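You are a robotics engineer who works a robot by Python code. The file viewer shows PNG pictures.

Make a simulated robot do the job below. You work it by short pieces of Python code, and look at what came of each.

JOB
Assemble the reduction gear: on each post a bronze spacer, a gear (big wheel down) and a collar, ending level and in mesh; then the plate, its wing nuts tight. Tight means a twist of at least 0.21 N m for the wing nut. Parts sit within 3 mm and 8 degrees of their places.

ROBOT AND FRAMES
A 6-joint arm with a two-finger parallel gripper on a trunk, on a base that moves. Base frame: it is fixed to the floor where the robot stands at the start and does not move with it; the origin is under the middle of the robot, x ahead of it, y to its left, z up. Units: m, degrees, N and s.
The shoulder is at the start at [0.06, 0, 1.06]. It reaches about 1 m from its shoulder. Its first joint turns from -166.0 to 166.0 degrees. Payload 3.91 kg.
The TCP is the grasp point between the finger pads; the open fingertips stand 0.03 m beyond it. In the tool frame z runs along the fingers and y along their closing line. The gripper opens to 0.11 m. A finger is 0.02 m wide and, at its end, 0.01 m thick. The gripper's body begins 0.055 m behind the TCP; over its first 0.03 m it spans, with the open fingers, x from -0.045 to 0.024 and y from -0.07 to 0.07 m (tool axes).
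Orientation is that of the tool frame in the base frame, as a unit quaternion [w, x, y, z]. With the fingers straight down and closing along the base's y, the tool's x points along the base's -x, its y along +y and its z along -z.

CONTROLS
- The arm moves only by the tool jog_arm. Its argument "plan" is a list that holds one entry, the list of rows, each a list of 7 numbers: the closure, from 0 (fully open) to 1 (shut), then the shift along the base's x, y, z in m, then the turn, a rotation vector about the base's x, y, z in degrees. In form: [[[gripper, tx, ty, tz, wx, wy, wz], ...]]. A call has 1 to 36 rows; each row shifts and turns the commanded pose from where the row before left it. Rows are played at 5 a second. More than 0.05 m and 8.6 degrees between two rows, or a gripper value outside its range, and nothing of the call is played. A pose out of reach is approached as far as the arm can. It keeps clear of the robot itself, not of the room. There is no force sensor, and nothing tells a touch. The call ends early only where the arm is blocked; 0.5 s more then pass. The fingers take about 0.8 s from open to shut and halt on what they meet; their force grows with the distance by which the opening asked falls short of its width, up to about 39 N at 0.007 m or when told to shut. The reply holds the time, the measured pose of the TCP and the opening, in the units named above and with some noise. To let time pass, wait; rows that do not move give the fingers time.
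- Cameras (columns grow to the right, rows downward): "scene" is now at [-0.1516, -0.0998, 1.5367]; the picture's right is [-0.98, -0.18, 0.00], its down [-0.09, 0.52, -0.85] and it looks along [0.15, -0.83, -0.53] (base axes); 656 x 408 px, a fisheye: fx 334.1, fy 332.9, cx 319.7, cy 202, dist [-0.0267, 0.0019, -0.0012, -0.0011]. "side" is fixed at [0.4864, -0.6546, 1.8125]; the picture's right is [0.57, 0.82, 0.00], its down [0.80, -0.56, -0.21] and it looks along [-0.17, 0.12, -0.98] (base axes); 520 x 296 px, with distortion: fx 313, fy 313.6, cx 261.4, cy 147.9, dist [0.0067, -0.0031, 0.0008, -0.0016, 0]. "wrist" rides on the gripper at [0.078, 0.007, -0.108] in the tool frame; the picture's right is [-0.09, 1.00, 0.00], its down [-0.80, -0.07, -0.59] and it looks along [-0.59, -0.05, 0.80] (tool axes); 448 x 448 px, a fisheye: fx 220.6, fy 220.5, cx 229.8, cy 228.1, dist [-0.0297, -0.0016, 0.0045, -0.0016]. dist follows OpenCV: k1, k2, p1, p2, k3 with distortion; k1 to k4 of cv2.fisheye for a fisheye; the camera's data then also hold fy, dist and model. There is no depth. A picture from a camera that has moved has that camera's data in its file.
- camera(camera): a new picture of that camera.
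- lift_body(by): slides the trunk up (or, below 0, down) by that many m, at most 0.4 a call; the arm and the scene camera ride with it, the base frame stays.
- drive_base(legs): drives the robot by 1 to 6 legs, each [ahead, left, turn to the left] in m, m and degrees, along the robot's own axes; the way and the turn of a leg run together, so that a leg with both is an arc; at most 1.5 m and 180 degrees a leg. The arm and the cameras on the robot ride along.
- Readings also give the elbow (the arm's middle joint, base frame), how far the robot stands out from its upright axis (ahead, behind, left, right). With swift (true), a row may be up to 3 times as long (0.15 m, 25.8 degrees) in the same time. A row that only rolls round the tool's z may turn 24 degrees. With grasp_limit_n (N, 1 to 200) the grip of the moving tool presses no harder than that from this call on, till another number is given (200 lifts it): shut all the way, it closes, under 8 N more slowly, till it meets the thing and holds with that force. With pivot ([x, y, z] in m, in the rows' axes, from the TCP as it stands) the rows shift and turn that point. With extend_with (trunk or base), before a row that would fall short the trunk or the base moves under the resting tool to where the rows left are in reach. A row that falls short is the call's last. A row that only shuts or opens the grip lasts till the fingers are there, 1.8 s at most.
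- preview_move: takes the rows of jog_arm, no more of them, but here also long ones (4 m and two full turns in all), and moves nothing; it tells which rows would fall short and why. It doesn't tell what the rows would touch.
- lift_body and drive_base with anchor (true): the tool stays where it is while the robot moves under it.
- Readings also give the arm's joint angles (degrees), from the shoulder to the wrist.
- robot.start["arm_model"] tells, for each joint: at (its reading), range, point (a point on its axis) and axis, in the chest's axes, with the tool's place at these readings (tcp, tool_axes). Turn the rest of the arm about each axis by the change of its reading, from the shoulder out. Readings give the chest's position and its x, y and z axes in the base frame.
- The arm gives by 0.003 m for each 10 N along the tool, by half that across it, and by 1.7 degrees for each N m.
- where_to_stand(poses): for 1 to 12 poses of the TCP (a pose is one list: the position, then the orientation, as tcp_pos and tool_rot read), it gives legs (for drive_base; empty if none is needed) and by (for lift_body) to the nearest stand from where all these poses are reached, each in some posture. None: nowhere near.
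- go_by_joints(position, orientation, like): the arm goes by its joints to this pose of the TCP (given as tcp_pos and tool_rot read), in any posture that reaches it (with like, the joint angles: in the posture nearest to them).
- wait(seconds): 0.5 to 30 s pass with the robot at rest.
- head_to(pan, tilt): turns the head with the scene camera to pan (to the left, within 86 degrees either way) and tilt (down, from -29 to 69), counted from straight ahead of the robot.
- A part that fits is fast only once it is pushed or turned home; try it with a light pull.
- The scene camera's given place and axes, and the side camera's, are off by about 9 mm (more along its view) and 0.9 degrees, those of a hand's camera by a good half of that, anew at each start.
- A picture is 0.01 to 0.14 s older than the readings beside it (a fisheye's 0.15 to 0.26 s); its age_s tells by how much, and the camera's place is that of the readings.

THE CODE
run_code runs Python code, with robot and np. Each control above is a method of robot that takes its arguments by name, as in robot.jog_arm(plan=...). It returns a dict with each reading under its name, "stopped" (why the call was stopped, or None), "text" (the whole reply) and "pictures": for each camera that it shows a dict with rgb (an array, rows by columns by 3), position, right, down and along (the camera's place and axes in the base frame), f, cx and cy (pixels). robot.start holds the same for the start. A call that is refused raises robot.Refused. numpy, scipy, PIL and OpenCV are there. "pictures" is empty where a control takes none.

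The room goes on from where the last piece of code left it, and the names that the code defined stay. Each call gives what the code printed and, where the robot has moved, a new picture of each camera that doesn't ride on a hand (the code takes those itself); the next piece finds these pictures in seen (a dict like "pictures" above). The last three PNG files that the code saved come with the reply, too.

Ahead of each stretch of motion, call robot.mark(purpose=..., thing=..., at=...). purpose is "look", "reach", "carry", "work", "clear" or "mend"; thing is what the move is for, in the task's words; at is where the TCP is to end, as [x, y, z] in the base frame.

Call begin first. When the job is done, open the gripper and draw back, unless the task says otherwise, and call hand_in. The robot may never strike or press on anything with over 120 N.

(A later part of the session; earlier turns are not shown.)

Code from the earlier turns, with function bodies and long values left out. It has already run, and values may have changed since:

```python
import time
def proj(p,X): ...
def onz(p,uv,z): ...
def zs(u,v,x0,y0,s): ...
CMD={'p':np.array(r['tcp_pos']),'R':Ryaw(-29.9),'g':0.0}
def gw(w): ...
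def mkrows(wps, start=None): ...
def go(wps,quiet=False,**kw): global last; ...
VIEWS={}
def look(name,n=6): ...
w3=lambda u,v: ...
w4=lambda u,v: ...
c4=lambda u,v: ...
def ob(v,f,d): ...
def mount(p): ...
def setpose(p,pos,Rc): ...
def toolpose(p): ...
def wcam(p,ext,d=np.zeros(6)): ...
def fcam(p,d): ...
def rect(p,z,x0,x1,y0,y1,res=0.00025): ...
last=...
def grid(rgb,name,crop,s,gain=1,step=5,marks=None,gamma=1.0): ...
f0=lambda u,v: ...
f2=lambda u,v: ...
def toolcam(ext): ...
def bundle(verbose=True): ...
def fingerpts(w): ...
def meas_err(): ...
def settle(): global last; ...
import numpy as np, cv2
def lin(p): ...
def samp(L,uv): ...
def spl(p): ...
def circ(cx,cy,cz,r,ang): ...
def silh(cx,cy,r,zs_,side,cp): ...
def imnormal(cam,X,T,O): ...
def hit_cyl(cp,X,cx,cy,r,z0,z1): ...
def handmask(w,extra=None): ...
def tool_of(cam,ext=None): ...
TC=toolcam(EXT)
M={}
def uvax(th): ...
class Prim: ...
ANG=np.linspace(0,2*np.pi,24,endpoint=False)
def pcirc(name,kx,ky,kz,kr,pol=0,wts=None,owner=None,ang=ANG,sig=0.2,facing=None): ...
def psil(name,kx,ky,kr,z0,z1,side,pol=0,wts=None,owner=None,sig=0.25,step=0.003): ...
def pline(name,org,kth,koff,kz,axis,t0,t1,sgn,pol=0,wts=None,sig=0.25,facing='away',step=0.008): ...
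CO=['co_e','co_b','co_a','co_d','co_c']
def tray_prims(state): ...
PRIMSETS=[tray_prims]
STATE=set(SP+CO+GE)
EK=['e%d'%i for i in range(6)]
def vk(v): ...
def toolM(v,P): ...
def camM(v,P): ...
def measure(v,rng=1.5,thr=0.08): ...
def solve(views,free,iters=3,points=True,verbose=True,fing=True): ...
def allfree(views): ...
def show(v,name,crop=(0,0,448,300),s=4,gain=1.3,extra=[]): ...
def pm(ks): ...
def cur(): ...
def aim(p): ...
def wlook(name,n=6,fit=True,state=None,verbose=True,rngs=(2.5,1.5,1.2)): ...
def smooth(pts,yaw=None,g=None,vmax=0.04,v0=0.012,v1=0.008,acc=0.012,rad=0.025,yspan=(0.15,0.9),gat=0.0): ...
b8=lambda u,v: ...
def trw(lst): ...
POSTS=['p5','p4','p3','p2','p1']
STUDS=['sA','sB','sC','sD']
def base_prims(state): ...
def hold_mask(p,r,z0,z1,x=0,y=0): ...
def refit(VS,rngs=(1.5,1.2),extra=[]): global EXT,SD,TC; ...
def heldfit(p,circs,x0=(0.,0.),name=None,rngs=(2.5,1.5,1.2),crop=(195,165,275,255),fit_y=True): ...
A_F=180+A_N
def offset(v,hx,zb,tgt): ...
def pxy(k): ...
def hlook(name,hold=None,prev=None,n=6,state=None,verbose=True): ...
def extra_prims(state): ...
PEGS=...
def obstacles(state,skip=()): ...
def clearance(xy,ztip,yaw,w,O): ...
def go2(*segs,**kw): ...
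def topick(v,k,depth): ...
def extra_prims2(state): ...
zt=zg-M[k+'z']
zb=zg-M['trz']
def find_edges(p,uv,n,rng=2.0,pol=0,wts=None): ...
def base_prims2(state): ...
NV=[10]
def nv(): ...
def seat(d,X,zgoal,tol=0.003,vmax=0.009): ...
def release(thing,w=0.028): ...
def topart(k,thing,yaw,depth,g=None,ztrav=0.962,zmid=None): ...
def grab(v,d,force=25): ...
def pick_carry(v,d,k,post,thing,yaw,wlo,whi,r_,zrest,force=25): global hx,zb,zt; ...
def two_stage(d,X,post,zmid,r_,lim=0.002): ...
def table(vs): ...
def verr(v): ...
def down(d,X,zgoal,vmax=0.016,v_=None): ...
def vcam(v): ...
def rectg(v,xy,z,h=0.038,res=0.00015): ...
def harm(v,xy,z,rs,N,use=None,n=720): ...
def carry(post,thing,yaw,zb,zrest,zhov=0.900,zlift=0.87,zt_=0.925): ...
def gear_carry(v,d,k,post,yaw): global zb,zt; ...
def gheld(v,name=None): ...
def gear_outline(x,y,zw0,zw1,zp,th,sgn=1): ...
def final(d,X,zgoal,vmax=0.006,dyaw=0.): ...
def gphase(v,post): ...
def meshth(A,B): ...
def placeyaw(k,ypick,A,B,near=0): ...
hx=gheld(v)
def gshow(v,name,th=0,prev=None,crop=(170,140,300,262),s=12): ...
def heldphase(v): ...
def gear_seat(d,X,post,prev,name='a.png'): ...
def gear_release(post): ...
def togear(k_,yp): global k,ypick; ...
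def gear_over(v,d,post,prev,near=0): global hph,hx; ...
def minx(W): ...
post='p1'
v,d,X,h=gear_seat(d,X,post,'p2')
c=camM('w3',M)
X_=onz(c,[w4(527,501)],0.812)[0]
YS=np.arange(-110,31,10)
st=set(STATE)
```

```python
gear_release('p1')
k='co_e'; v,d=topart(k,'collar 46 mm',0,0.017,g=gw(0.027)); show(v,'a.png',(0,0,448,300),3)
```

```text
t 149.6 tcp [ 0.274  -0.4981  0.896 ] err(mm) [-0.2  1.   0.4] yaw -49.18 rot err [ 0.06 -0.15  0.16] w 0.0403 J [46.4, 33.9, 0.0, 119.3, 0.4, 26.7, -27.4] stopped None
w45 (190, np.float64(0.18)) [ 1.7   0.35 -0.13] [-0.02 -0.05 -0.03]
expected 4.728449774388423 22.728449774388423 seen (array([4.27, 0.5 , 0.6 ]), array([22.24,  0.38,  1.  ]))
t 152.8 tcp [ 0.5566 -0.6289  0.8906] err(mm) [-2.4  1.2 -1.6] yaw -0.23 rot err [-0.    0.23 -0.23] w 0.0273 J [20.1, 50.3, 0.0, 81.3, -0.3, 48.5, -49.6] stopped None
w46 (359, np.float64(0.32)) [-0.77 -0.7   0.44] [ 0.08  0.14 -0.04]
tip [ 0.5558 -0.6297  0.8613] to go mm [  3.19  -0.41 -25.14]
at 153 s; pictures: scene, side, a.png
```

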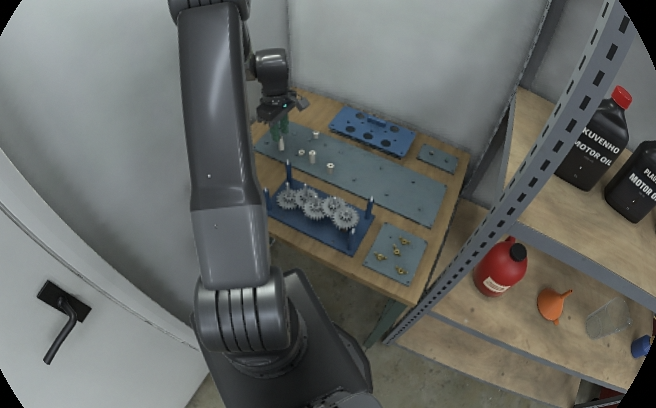

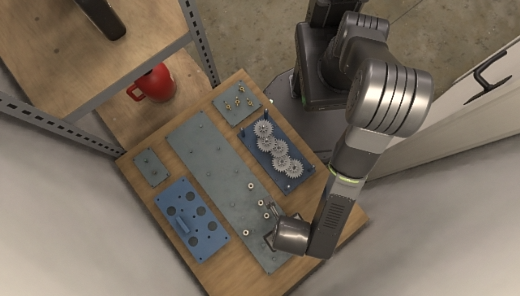

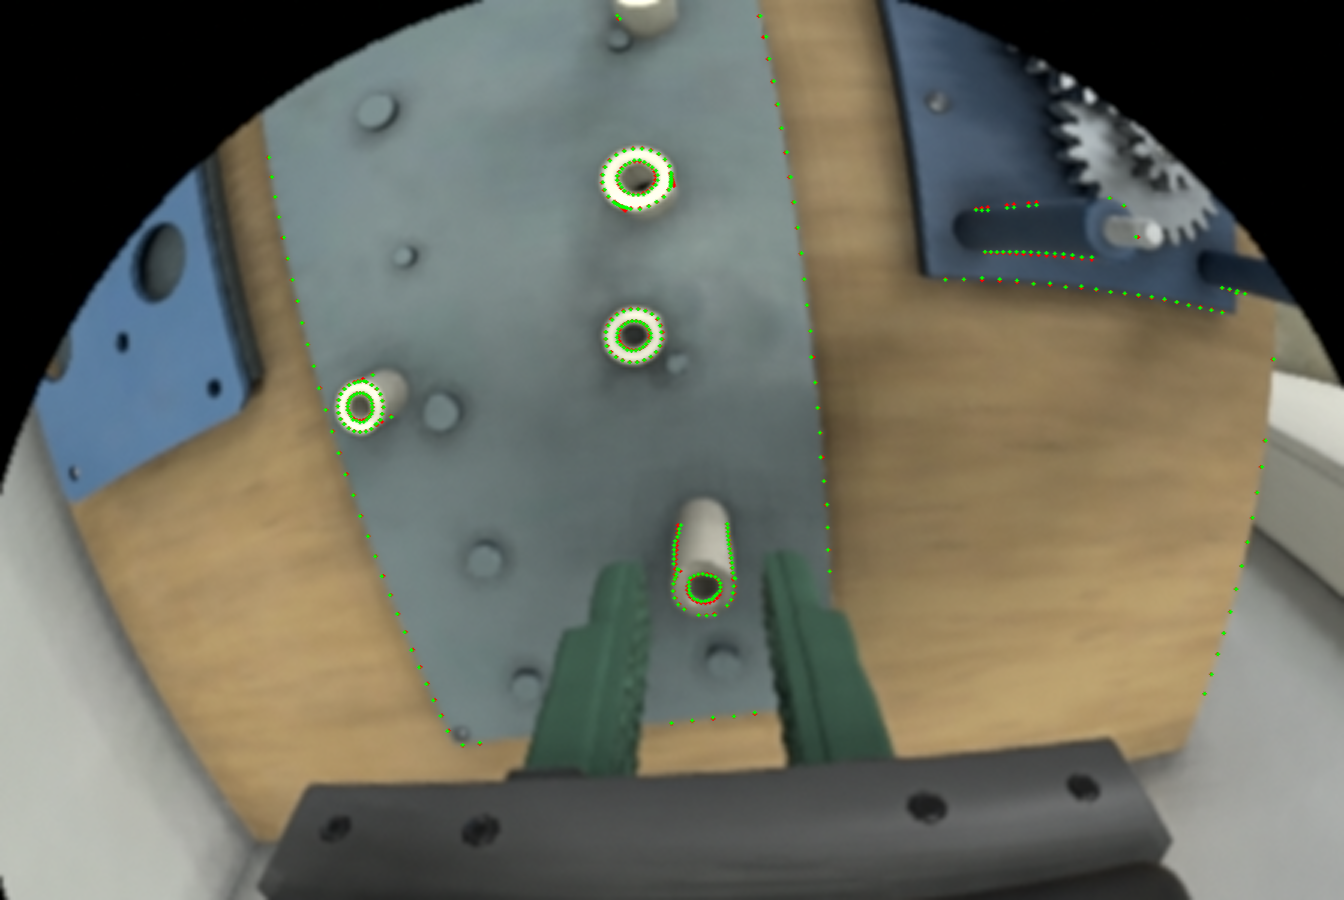

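```python
def grab(v,d,force=25):
    p=CMD['p']; zv=toolM(v,M)[0][2]; e=verr(v)*(1-np.exp(-np.linalg.norm(d)/0.07))
    W=smooth([p+[d[0],d[1],d[2]*0.3],p+d+e],vmax=0.012,v0=0.006,v1=0.004,acc=0.005)
    r=go(W+[(None,None,None),(None,None,1.0)],grasp_limit_n=force)
    return zv+d[2]
def collar_over(v,d,post,thing,yaw):
    global zt,zb,hx
    zg=grab(v,d,25); STATE.discard(k); zt=zg-M[k+'z']; zb=zg-M['trz']; print('zt,zb',zt,zb,last['width'])
    assert 0.012<last['width']<0.0175
    carry(post,thing,yaw,zb,M['bz']+0.0287+0.009*POSTS.index(post),zhov=0.899,zlift=0.875,zt_=0.92)
    v=nv(); hlook(v,(0.0085,zt-.001,zb+.001)); return v
post='p5'; v=collar_over(v,d,post,'collar 46 mm',0)
def cheld(v,name='b.png'):
    return heldfit(VIEWS[v],[(zt,M['co_ri'],np.arange(0,360,15.),+1,[1,0,0])],name=name)
hx=cheld(v); d,X=offset(v,hx,zb,pxy(post)); show(v,'a.png',(60,0,400,270),5)
```

```text
t 155.5 tcp [ 0.5616 -0.6295  0.8649] err(mm) [ 0.3  0.9 -1.9] yaw 0.23 rot err [0.23 0.34 0.23] w 0.0147 J [19.8, 53.3, 0.0, 80.7, -0.2, 46.2, -49.8] stopped None
zt,zb 0.012999337770217112 0.05943460113569621 0.0147
t 158.2 tcp [ 0.4254 -0.4871  0.9577] err(mm) [-2.9  1.5 -0.7] yaw 0.23 rot err [0.11 0.34 0.23] w 0.0147 J [21.5, 26.4, 0.0, 112.4, -0.2, 41.4, -51.5] stopped None
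w47 (485, np.float64(0.26)) [0.88 0.19 0.38] [-0.05 -0.   -0.01]
held xy mm [0.58 0.12] dr [-0.18] n [21]
part bottom [ 0.4255 -0.4868  0.8987] to go mm [ 2.83 -1.82] tilt [ 0.06  0.34 -0.  ]
at 159 s; pictures: scene, side, b.png, a.png
```

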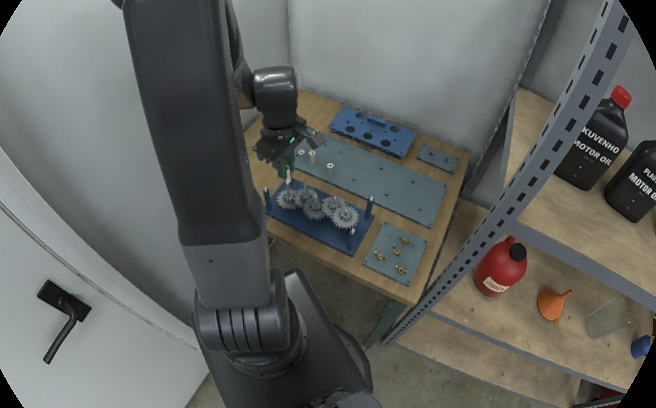

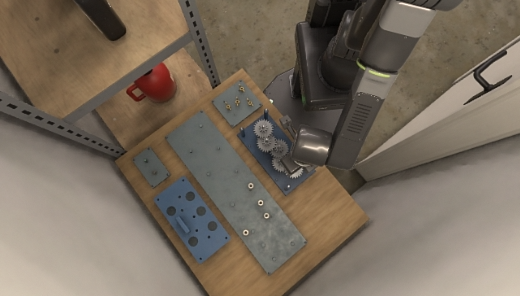

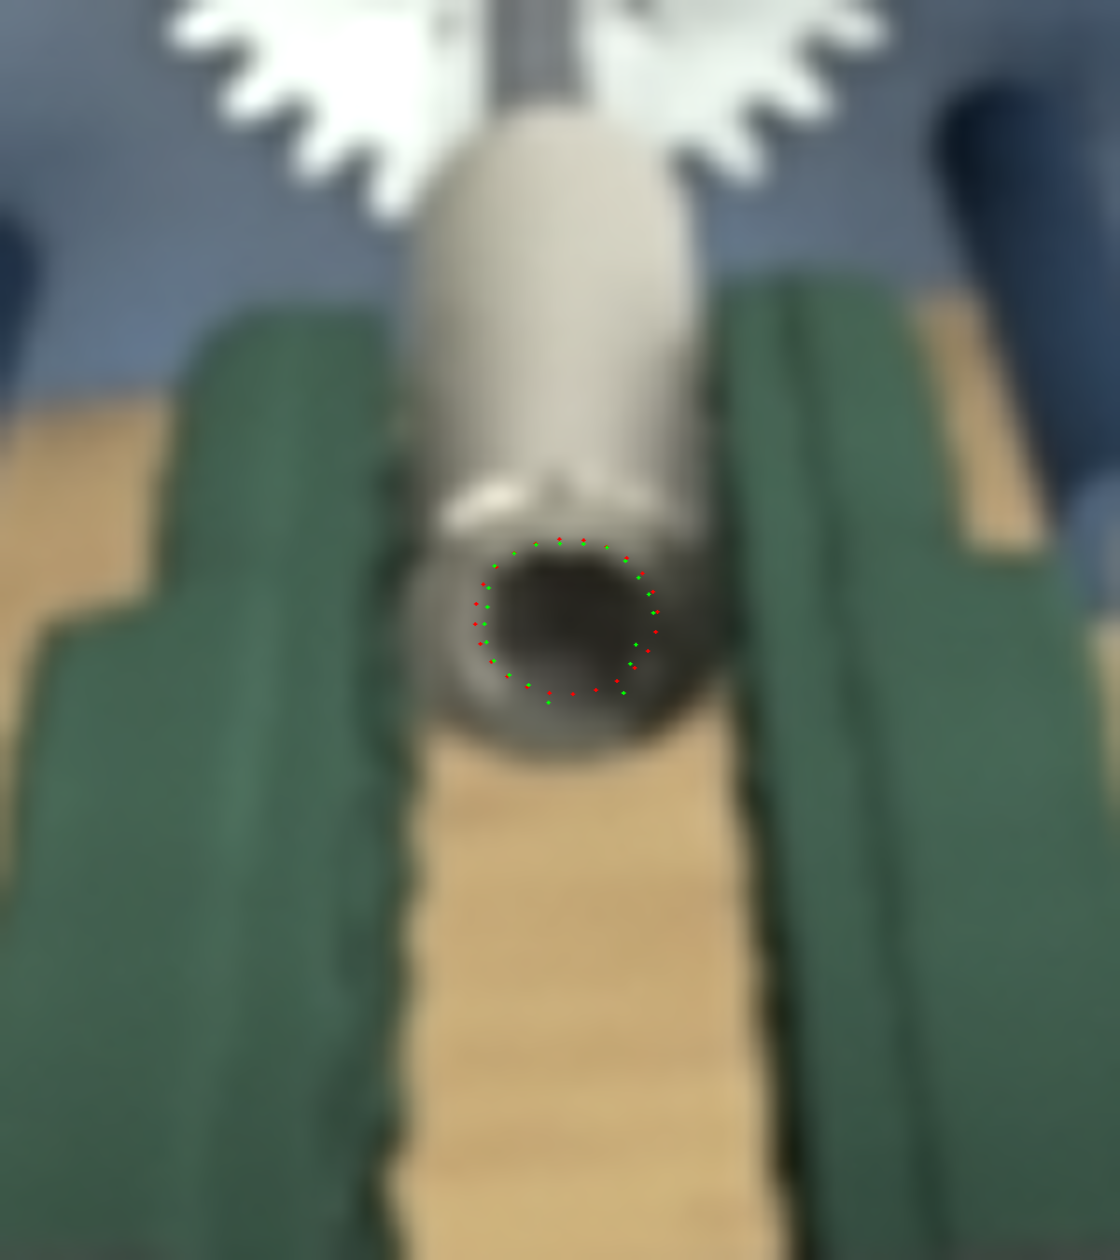

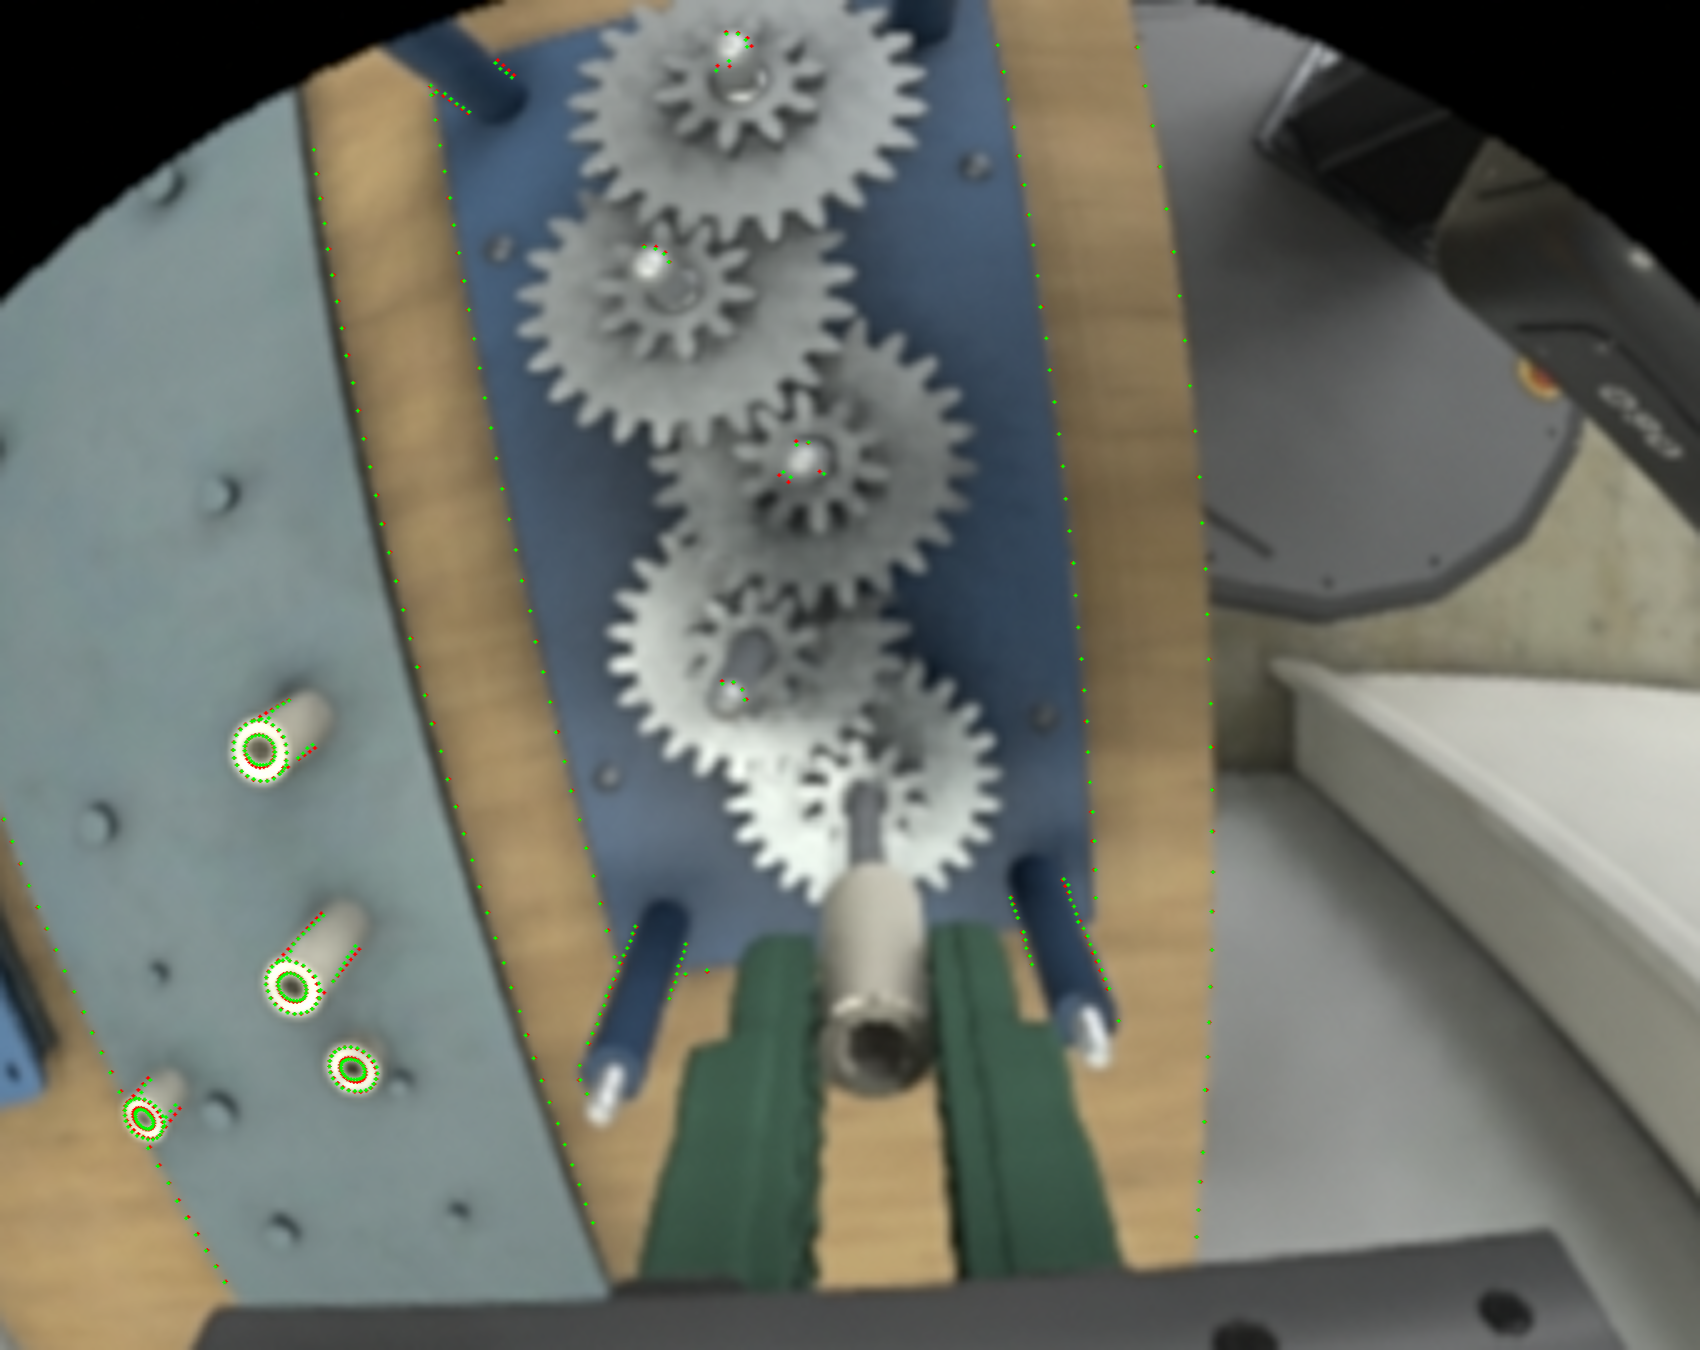

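```python
SCR=['b1','b2','b3','b4']
u_,v_=uvax(M['bth']); cen=np.mean([pxy(s) for s in STUDS],0)
for s,uv in zip(SCR,[(975,165),(499,247),(1043,717),(608,777)]):
    X_=onz(camM(v,M),[zs(*uv,60,0,5)],0.8095)[0]; M[s+'x'],M[s+'y']=X_[:2]; print(s,X_)
M.update(scz=0.8095,scr=0.0035)
def screw_prims(state):
    if 'PLATE' in state: return [],[]
    return [pcirc(s,s+'x',s+'y','scz','scr',-1,'RB',s,ang=ANG[::2],sig=0.3) for s in SCR],[]
PRIMSETS.append(screw_prims)
ALLV=['w%d'%i for i in range(2,NV[0]+1)]
t0=time.time(); refit(ALLV); print(time.time()-t0)
pm([k_+a_ for k_ in POSTS+STUDS+SCR for a_ in 'xy']+['bz','sz','scz','scr','trz','ptz','zS0','zS1','zS2','zS3','zS4']+EK)
hx=cheld(v); d,X=offset(v,hx,zb,pxy(post))
def cshow(v,name):
    c=camM(v,M); q=pxy(post)
    grid(VIEWS[v]['rgb'],name,(195,150,275,240),14,1.3,marks=[(proj(TC,circ(hx[0],hx[1],z,0.0076,ANG)[0]),(255,0,0)) for z in(zt,zb)]+[(proj(c,circ(q[0],q[1],z,0.0035,ANG[::2])[0]),(0,200,255)) for z in(0.85,0.87,0.889)])
cshow(v,'a.png')
```

```text
b1 [ 0.2789 -0.4519  0.8095]
b2 [ 0.2848 -0.559   0.8095]
b3 [ 0.418  -0.4444  0.8095]
b4 [ 0.4243 -0.5512  0.8095]
w2 (1109, np.float64(0.38)) [-0.64 -0.97 -1.39] [ 0.09 -0.01  0.06]
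w3 (746, np.float64(0.23)) [ 0.16  0.26 -0.13] [-0.01  0.01  0.02]
w4 (656, np.float64(0.29)) [ 0.01  0.21 -0.02] [ 0.04  0.06 -0.01]
w5 (557, np.float64(0.27)) [ 0.39 -0.01  0.16] [ 0.07  0.06 -0.01]
w6 (541, np.float64(0.24)) [ 1.73 -0.95  0.19] [-0.16 -0.09  0.01]
w7 (417, np.float64(0.23)) [-0.42  0.62 -0.68] [-0.15 -0.01  0.02]
w8 (337, np.float64(0.24)) [ 0.36 -0.61 -0.76] [-0.08  0.02  0.01]
w9 (612, np.float64(0.25)) [-0.22 -0.93 -0.8 ] [ 0.09  0.01 -0.08]
w10 (756, np.float64(0.25)) [-0.28 -0.88  0.85] [-0.04  0.05  0.08]
w11 (457, np.float64(0.23)) [1.66 1.07 0.47] [0.01 0.08 0.15]
w12 (333, np.float64(0.23)) [-0.15  0.26  0.48] [-0.07  0.05 -0.03]
w13 (508, np.float64(0.21)) [-0.35  0.04  0.31] [-0.05 -0.04  0.01]
w14 (413, np.float64(0.19)) [-0.85  0.71  0.83] [-0.06 -0.02  0.02]
w15 (504, np.float64(0.29)) [ 0.6  -0.12 -0.48] [-0.06 -0.01 -0.01]
w16 (423, np.float64(0.22)) [ 0.1  -0.39 -0.03] [-0.07 -0.03 -0.1 ]
w17 (298, np.float64(0.15)) [ 0.09 -0.29  0.86] [-0.03 -0.07 -0.1 ]
w18 (379, np.float64(0.3)) [-0.67  0.39 -0.12] [-0.05  0.06  0.2 ]
w19 (306, np.float64(0.19)) [ 1.    0.65 -0.34] [-0.03 -0.01  0.09]
w20 (256, np.float64(0.19)) [-0.36  0.63 -0.42] [0.05 0.03 0.11]
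w21 (253, np.float64(0.23)) [-0.23 -1.13 -0.37] [ 0.07 -0.01  0.06]
w22 (580, np.float64(0.2)) [-0.05 -0.53  0.41] [0.06 0.   0.06]
w23 (512, np.float64(0.2)) [0.46 0.03 0.71] [0.06 0.02 0.07]
w24 (463, np.float64(0.22)) [ 0.1   0.68 -0.2 ] [0.01 0.13 0.  ]
w25 (456, np.float64(0.23)) [ 1.51  0.33 -0.41] [-0.03  0.13 -0.01]
w26 (206, np.float64(0.16)) [-0.97 -0.19 -0.14] [ 0.06 -0.06 -0.1 ]
w27 (577, np.float64(0.19)) [-1.09 -0.12  0.73] [ 0.02  0.02 -0.04]
w28 (377, np.float64(0.18)) [ 0.55 -1.12  0.04] [ 0.04  0.03 -0.05]
w29 (310, np.float64(0.2)) [-0.39 -0.8   1.08] [-0.02  0.12  0.01]
w30 (325, np.float64(0.23)) [-0.04 -0.17  0.89] [-0.08  0.05  0.04]
w31 (174, np.float64(0.23)) [ 0.31 -1.03  0.17] [ 0.04 -0.02 -0.  ]
w32 (462, np.float64(0.2)) [0.31 0.01 0.57] [-0.   -0.03 -0.01]
w33 (365, np.float64(0.16)) [ 0.   -0.73  0.62] [ 0.04 -0.03  0.01]
w34 (341, np.float64(0.19)) [ 0.22 -0.72 -0.58] [0.04 0.01 0.01]
w35 (350, np.float64(0.2)) [ 0.05 -1.01 -1.17] [-0.03  0.05 -0.01]
w36 (206, np.float64(0.29)) [-0.76 -0.75 -0.33] [ 0.01 -0.01 -0.14]
w37 (326, np.float64(0.2)) [-0.17  0.58 -1.05] [ 0.   -0.04 -0.06]
w38 (303, np.float64(0.2)) [-0.28  0.19 -0.41] [ 0.01  0.   -0.07]
w39 (270, np.float64(0.19)) [0.29 0.42 0.95] [ 0.06 -0.07  0.01]
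w40 (287, np.float64(0.18)) [-0.24 -1.07  0.18] [0.01 0.   0.01]
w41 (229, np.float64(0.18)) [1.34 0.76 0.12] [-0.04  0.03 -0.11]
w42 (248, np.float64(0.2)) [ 0.73  0.51 -0.08] [-0.02 -0.05  0.05]
w43 (247, np.float64(0.19)) [1.37 1.03 0.28] [-0.   -0.03  0.04]
w44 (217, np.float64(0.17)) [ 1.32 -0.31 -0.51] [ 0.07 -0.05 -0.07]
w45 (213, np.float64(0.17)) [ 1.74  0.56 -0.3 ] [-0.04 -0.04 -0.03]
w46 (372, np.float64(0.31)) [-0.7  -0.59  0.26] [0.07 0.07 0.01]
w47 (534, np.float64(0.22)) [0.99 0.25 0.49] [-0.03 -0.04  0.01]
24.893725156784058
p5x 428.35(0.20), p5y -488.29(0.20), p4x 390.88(0.18), p4y -508.34(0.16), p3x 351.54(0.18), p3y -492.46(0.16), p2x 314.09(0.18), p2y -512.57(0.16), p1x 274.74(0.20), p1y -496.74(0.19), sAx 237.61(0.24), sAy -459.97(0.22), sBx 242.99(0.21), sBy -555.72(0.21), sCx 466.43(0.22), sCy -543.34(0.20), sDx 461.11(0.24), sDy -447.33(0.22), b1x 278.89(0.21), b1y -451.49(0.21), b2x 285.05(0.19), b2y -559.31(0.18), b3x 418.66(0.22), b3y -443.71(0.20), b4x 424.60(0.20), b4y -551.59(0.18), bz 808.02(0.39), sz 882.78(0.40), scz 808.90(0.38), scr 3.51(0.02), trz 806.91(0.39), ptz 889.35(0.38), zS0 818.24(0.52), zS1 827.25(0.43), zS2 836.48(0.43), zS3 845.25(0.40), zS4 853.81(0.40), e0 -2.05(0.20), e1 -2.78(0.14), e2 -2.82(0.42), e3 7.93(0.42), e4 -2.29(0.40), e5 -0.45(1.13)
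held xy mm [0.53 0.12] dr [-0.13] n [21]
part bottom [ 0.4256 -0.4868  0.8989] to go mm [ 2.71 -1.54] tilt [ 0.08  0.31 -0.  ]
at 159 s; pictures: b.png, a.png
```

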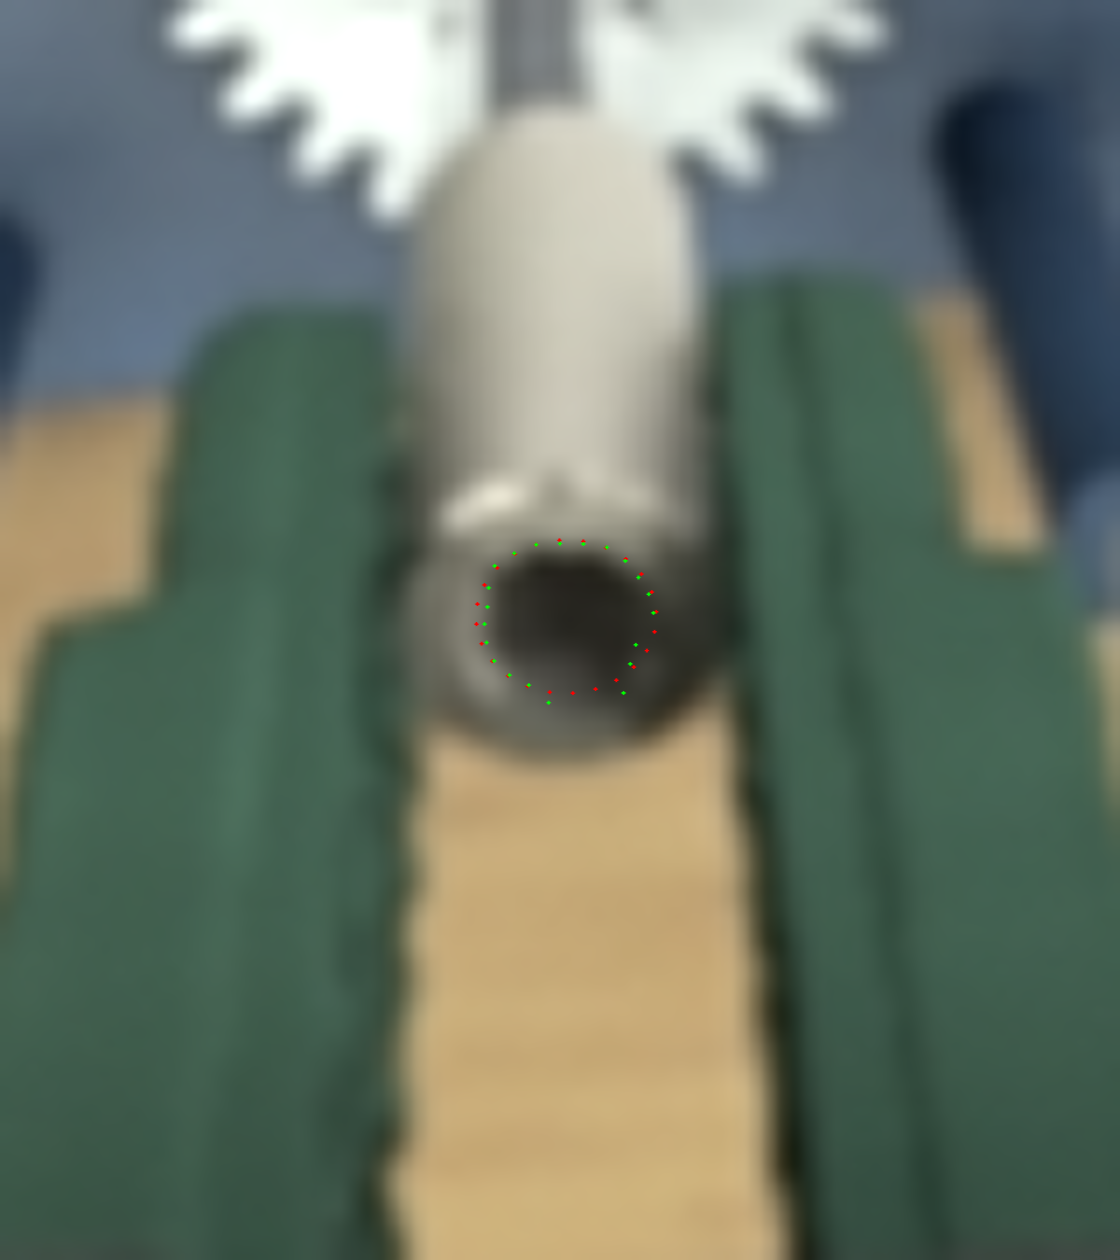

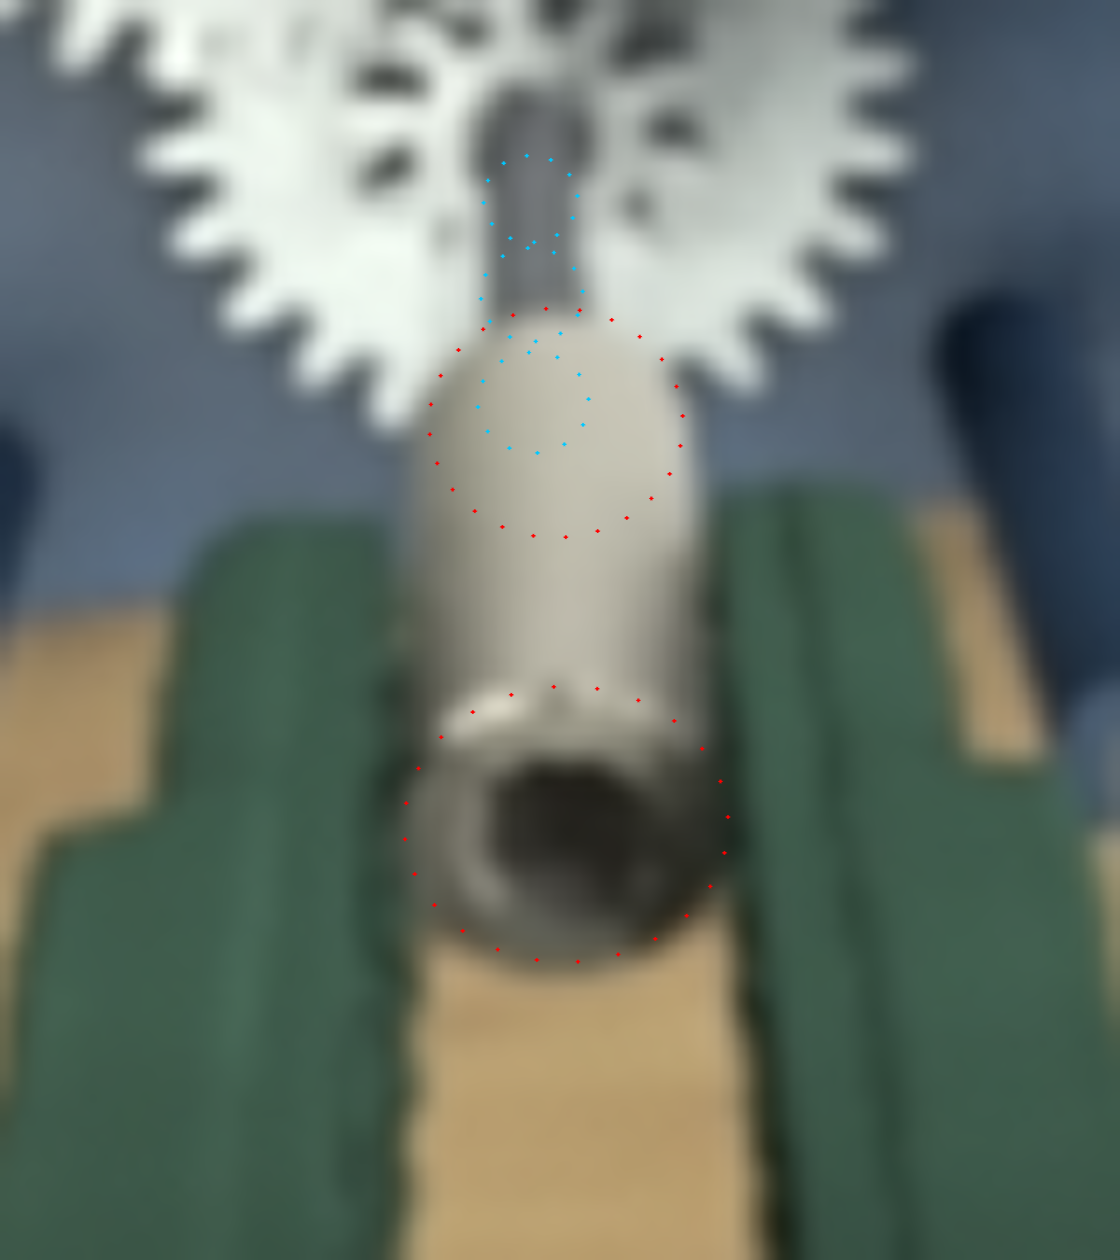

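```python
def cheld(v,name=None):
    return heldfit(VIEWS[v],[(zt,M['co_ri'],np.arange(0,360,15.),+1,[1,0,0]),(zt,0.0078,A_F,0,None),(zb,0.0078,np.arange(-24,25,8.),0,None)],name=name)
hx=cheld(v); hx[1]=0; d,X=offset(v,hx,zb,pxy(post))
def thread_on(d,X,zgoal):
    e=verr('w%d'%NV[0]); p=CMD['p']+[d[0],d[1],0]; dz=zgoal-X[2]; z1=0.893-X[2]
    f=lambda z:p+[0,0,z]+e*(1-np.exp(-(abs(z)+np.linalg.norm(d))/0.07))
    W=[(f(min(-0.001,z1+0.004)),None,None),(f(z1),None,None,0.004),(f(z1-0.008),None,None,0.004)]
    if dz<z1-0.016: W+=[(f(dz+0.003),None,None,0.009)]
    return go(W+[(f(dz),None,None,0.005)])
thread_on(d,X,0.881); settle()
v=nv(); hlook(v,(0.0085,zt-.001,zb+.001)); cheld(v); d,X=offset(v,hx,zb,pxy(post)); cshow(v,'a.png')
```

```text
held xy mm [0.05 0.2 ] dr [ 0.05  0.25 -0.12] n [22, 15, 6]
part bottom [ 0.4261 -0.4869  0.8989] to go mm [ 2.23 -1.42] tilt [ 0.08  0.31 -0.  ]
t 160.5 tcp [ 0.4299 -0.4886  0.9416] err(mm) [-0.2  1.   1.1] yaw 0.12 rot err [0.11 0.46 0.11] w 0.0147 J [21.0, 29.1, 0.0, 112.7, -0.5, 38.6, -50.7] stopped None
w48 (499, np.float64(0.19)) [-0.12  0.54 -0.24] [0.02 0.07 0.1 ]
held xy mm [0.38 0.03] dr [-0.12  0.51 -0.51] n [21, 15, 6]
part bottom [ 0.4292 -0.4879  0.8816] to go mm [-0.83 -0.37] tilt [ 0.14  0.53 -0.  ]
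at 161 s; pictures: scene, side, a.png
```

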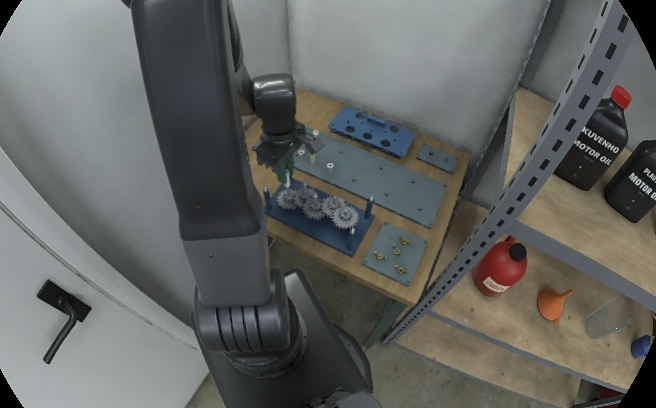

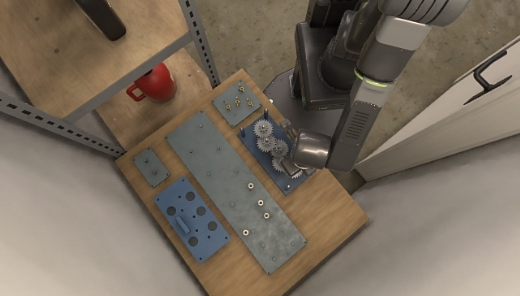

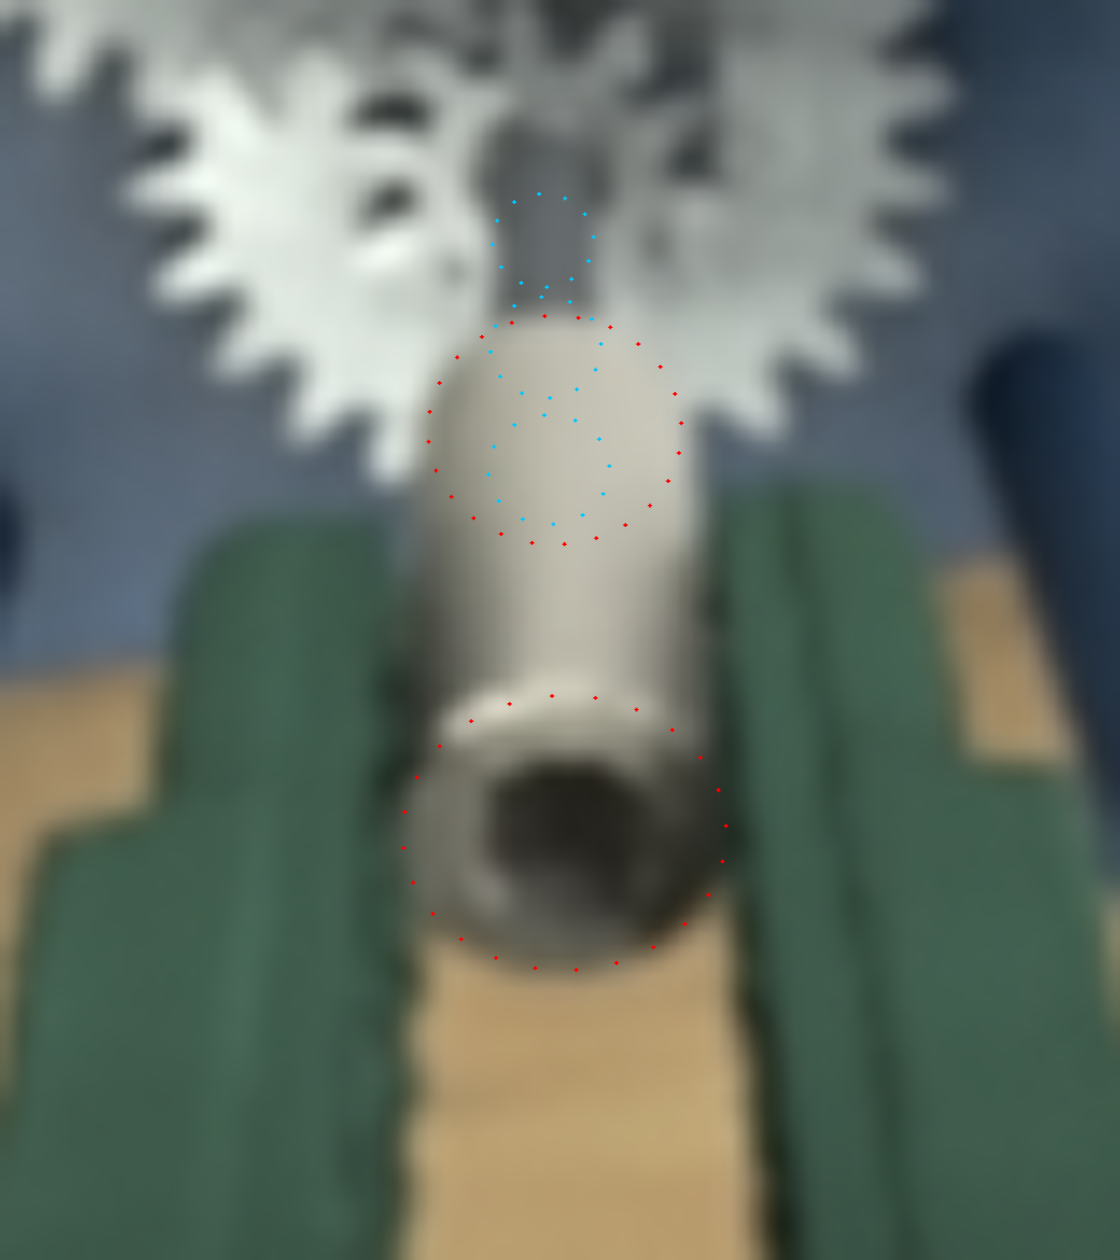

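```python
def gtop(post): return M['bz']+0.0287+0.009*POSTS.index(post)
seat(d,X,gtop(post)+0.0005,vmax=0.012); release('collar 46 mm',0.027); STATE.add('Cp5')
v=nv(); hlook(v); cshow(v,'b.png')
k='co_b'; v,d=topart(k,'collar 37 mm',-5,0.016); show(v,'a.png',(0,0,448,300),3)
```

```text
t 162.4 tcp [ 0.4299 -0.4877  0.8971] err(mm) [0.8 1.6 0.7] yaw 0.23 rot err [0.11 0.34 0.23] w 0.0147 J [21.1, 35.8, 0.0, 114.3, -0.5, 30.2, -50.9] stopped None
t 163.8 tcp [ 0.4294 -0.4875  0.8971] err(mm) [0.3 1.8 0.7] yaw 0.23 rot err [0.11 0.34 0.23] w 0.0269 J [21.2, 35.8, 0.0, 114.3, -0.4, 30.2, -51.0] stopped None
w49 (439, np.float64(0.2)) [ 0.47  0.55 -0.93] [-0.04 -0.01  0.03]
t 166.3 tcp [ 0.4538 -0.6363  0.883 ] err(mm) [-1.6 -0.5 -0.2] yaw -5.04 rot err [ 0.    0.11 -0.04] w 0.0269 J [29.9, 47.6, 0.0, 89.4, -0.3, 42.9, -54.6] stopped None
w50 (413, np.float64(0.25)) [-0.57  0.21  0.33] [-0.02  0.09  0.11]
tip [ 0.4531 -0.6361  0.8534] to go mm [  2.29   0.26 -25.22]
at 167 s; pictures: scene, side, b.png, a.png
```

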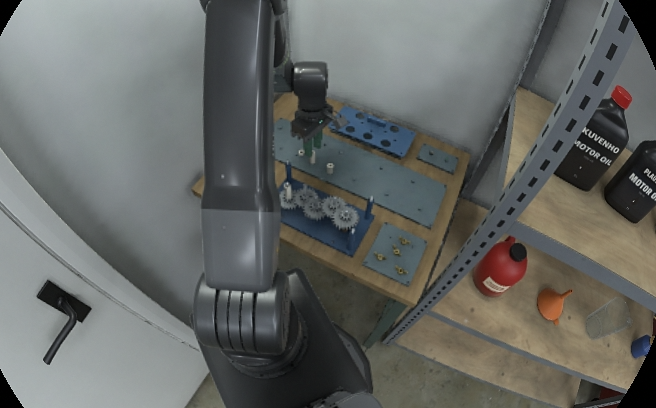

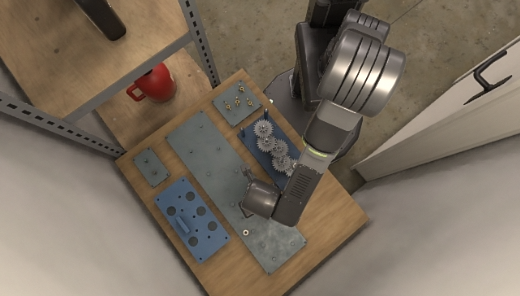

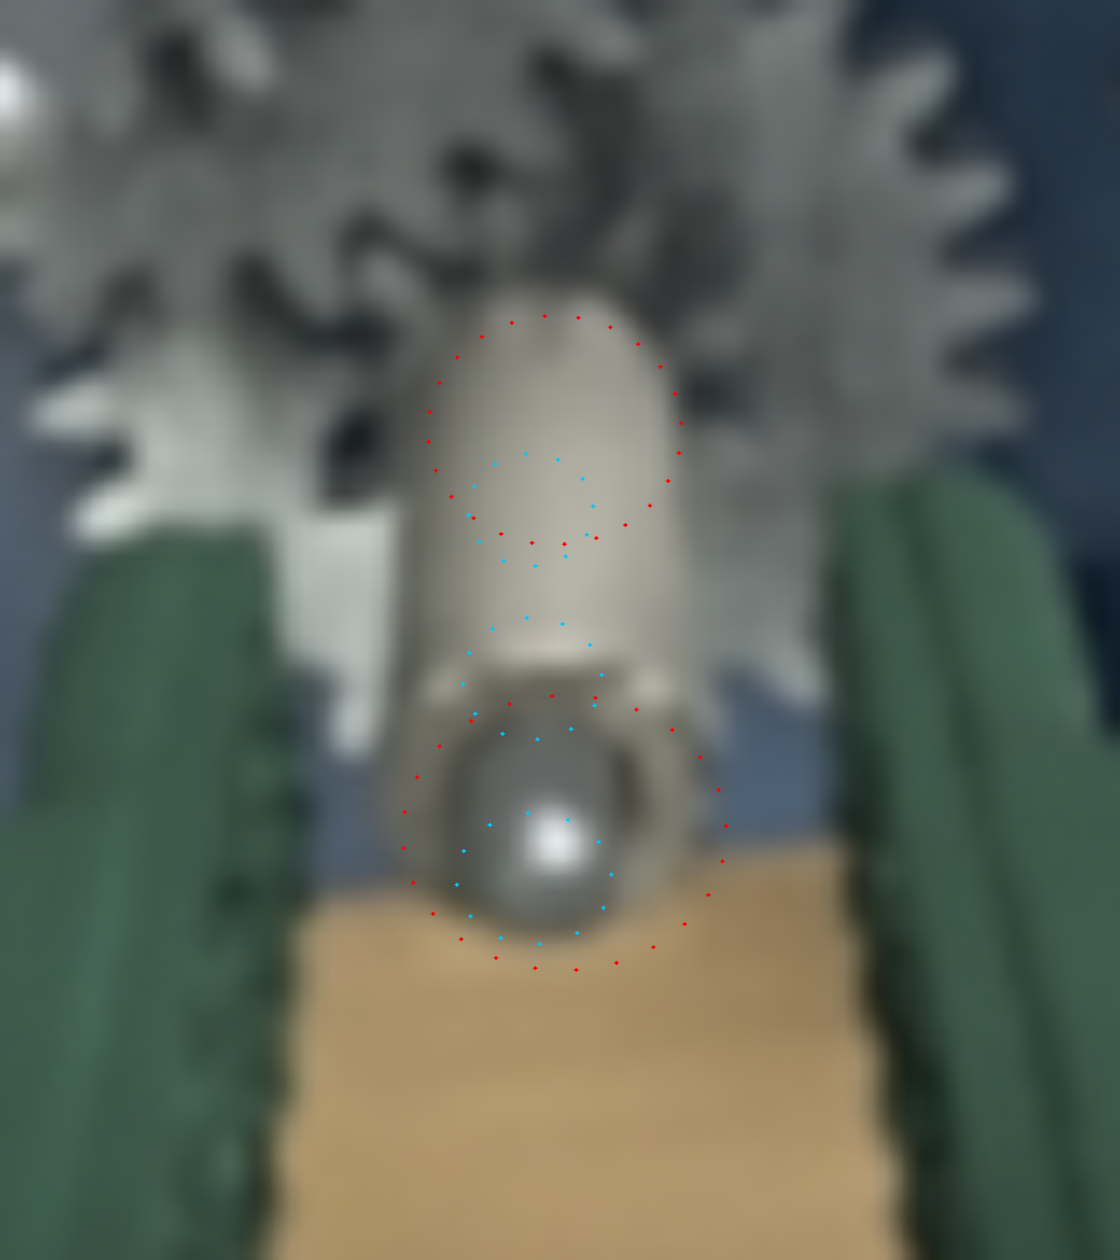

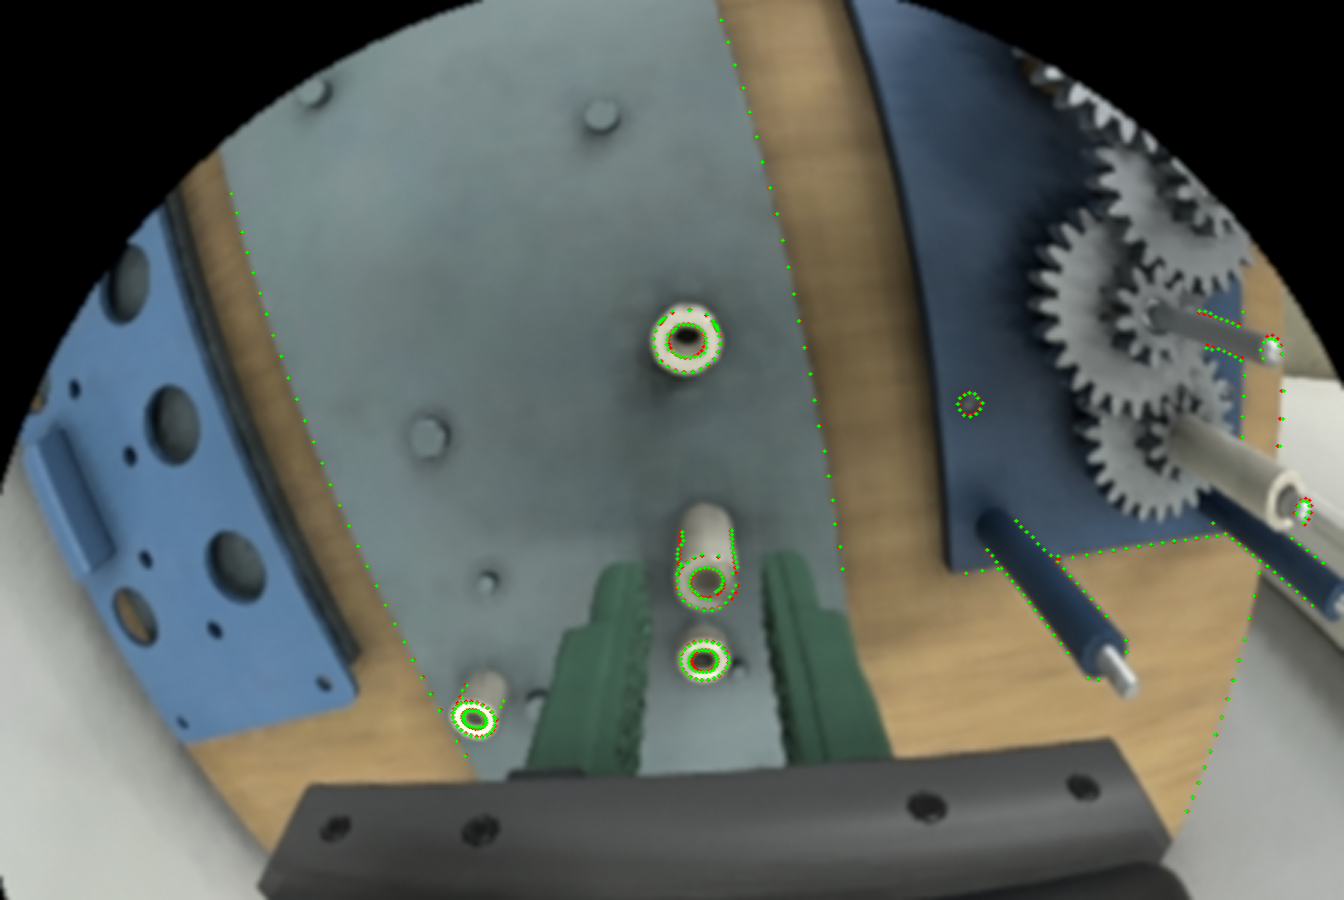

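```python
post='p4'; v=collar_over(v,d,post,'collar 37 mm',-5)
hx=cheld(v); hx[1]=0; d,X=offset(v,hx,zb,pxy(post)); cshow(v,'b.png'); show(v,'a.png',(60,0,400,270),4)
```

```text
t 168.7 tcp [ 0.4571 -0.6341  0.8574] err(mm) [ 0.1  1.5 -0.6] yaw -5.04 rot err [ 0.12  0.22 -0.04] w 0.015 J [29.5, 50.6, 0.0, 89.5, -0.2, 39.9, -54.2] stopped None
zt,zb 0.013999804430073204 0.051297262903788776 0.015
t 171.2 tcp [ 0.389  -0.5069  0.9481] err(mm) [-1.9  1.4 -2.2] yaw -5.04 rot err [ 0.    0.11 -0.04] w 0.0151 J [28.4, 28.0, 0.0, 112.5, -0.2, 39.5, -53.1] stopped None
w51 (489, np.float64(0.22)) [0.52 0.43 0.14] [-0.1  -0.06  0.04]
held xy mm [0.86 0.03] dr [-0.05  0.45 -0.34] n [23, 13, 4]
part bottom [ 0.3885 -0.5066  0.8969] to go mm [ 2.38 -1.78] tilt [ 0.03  0.17 -0.  ]
at 172 s; pictures: scene, side, b.png, a.png
```

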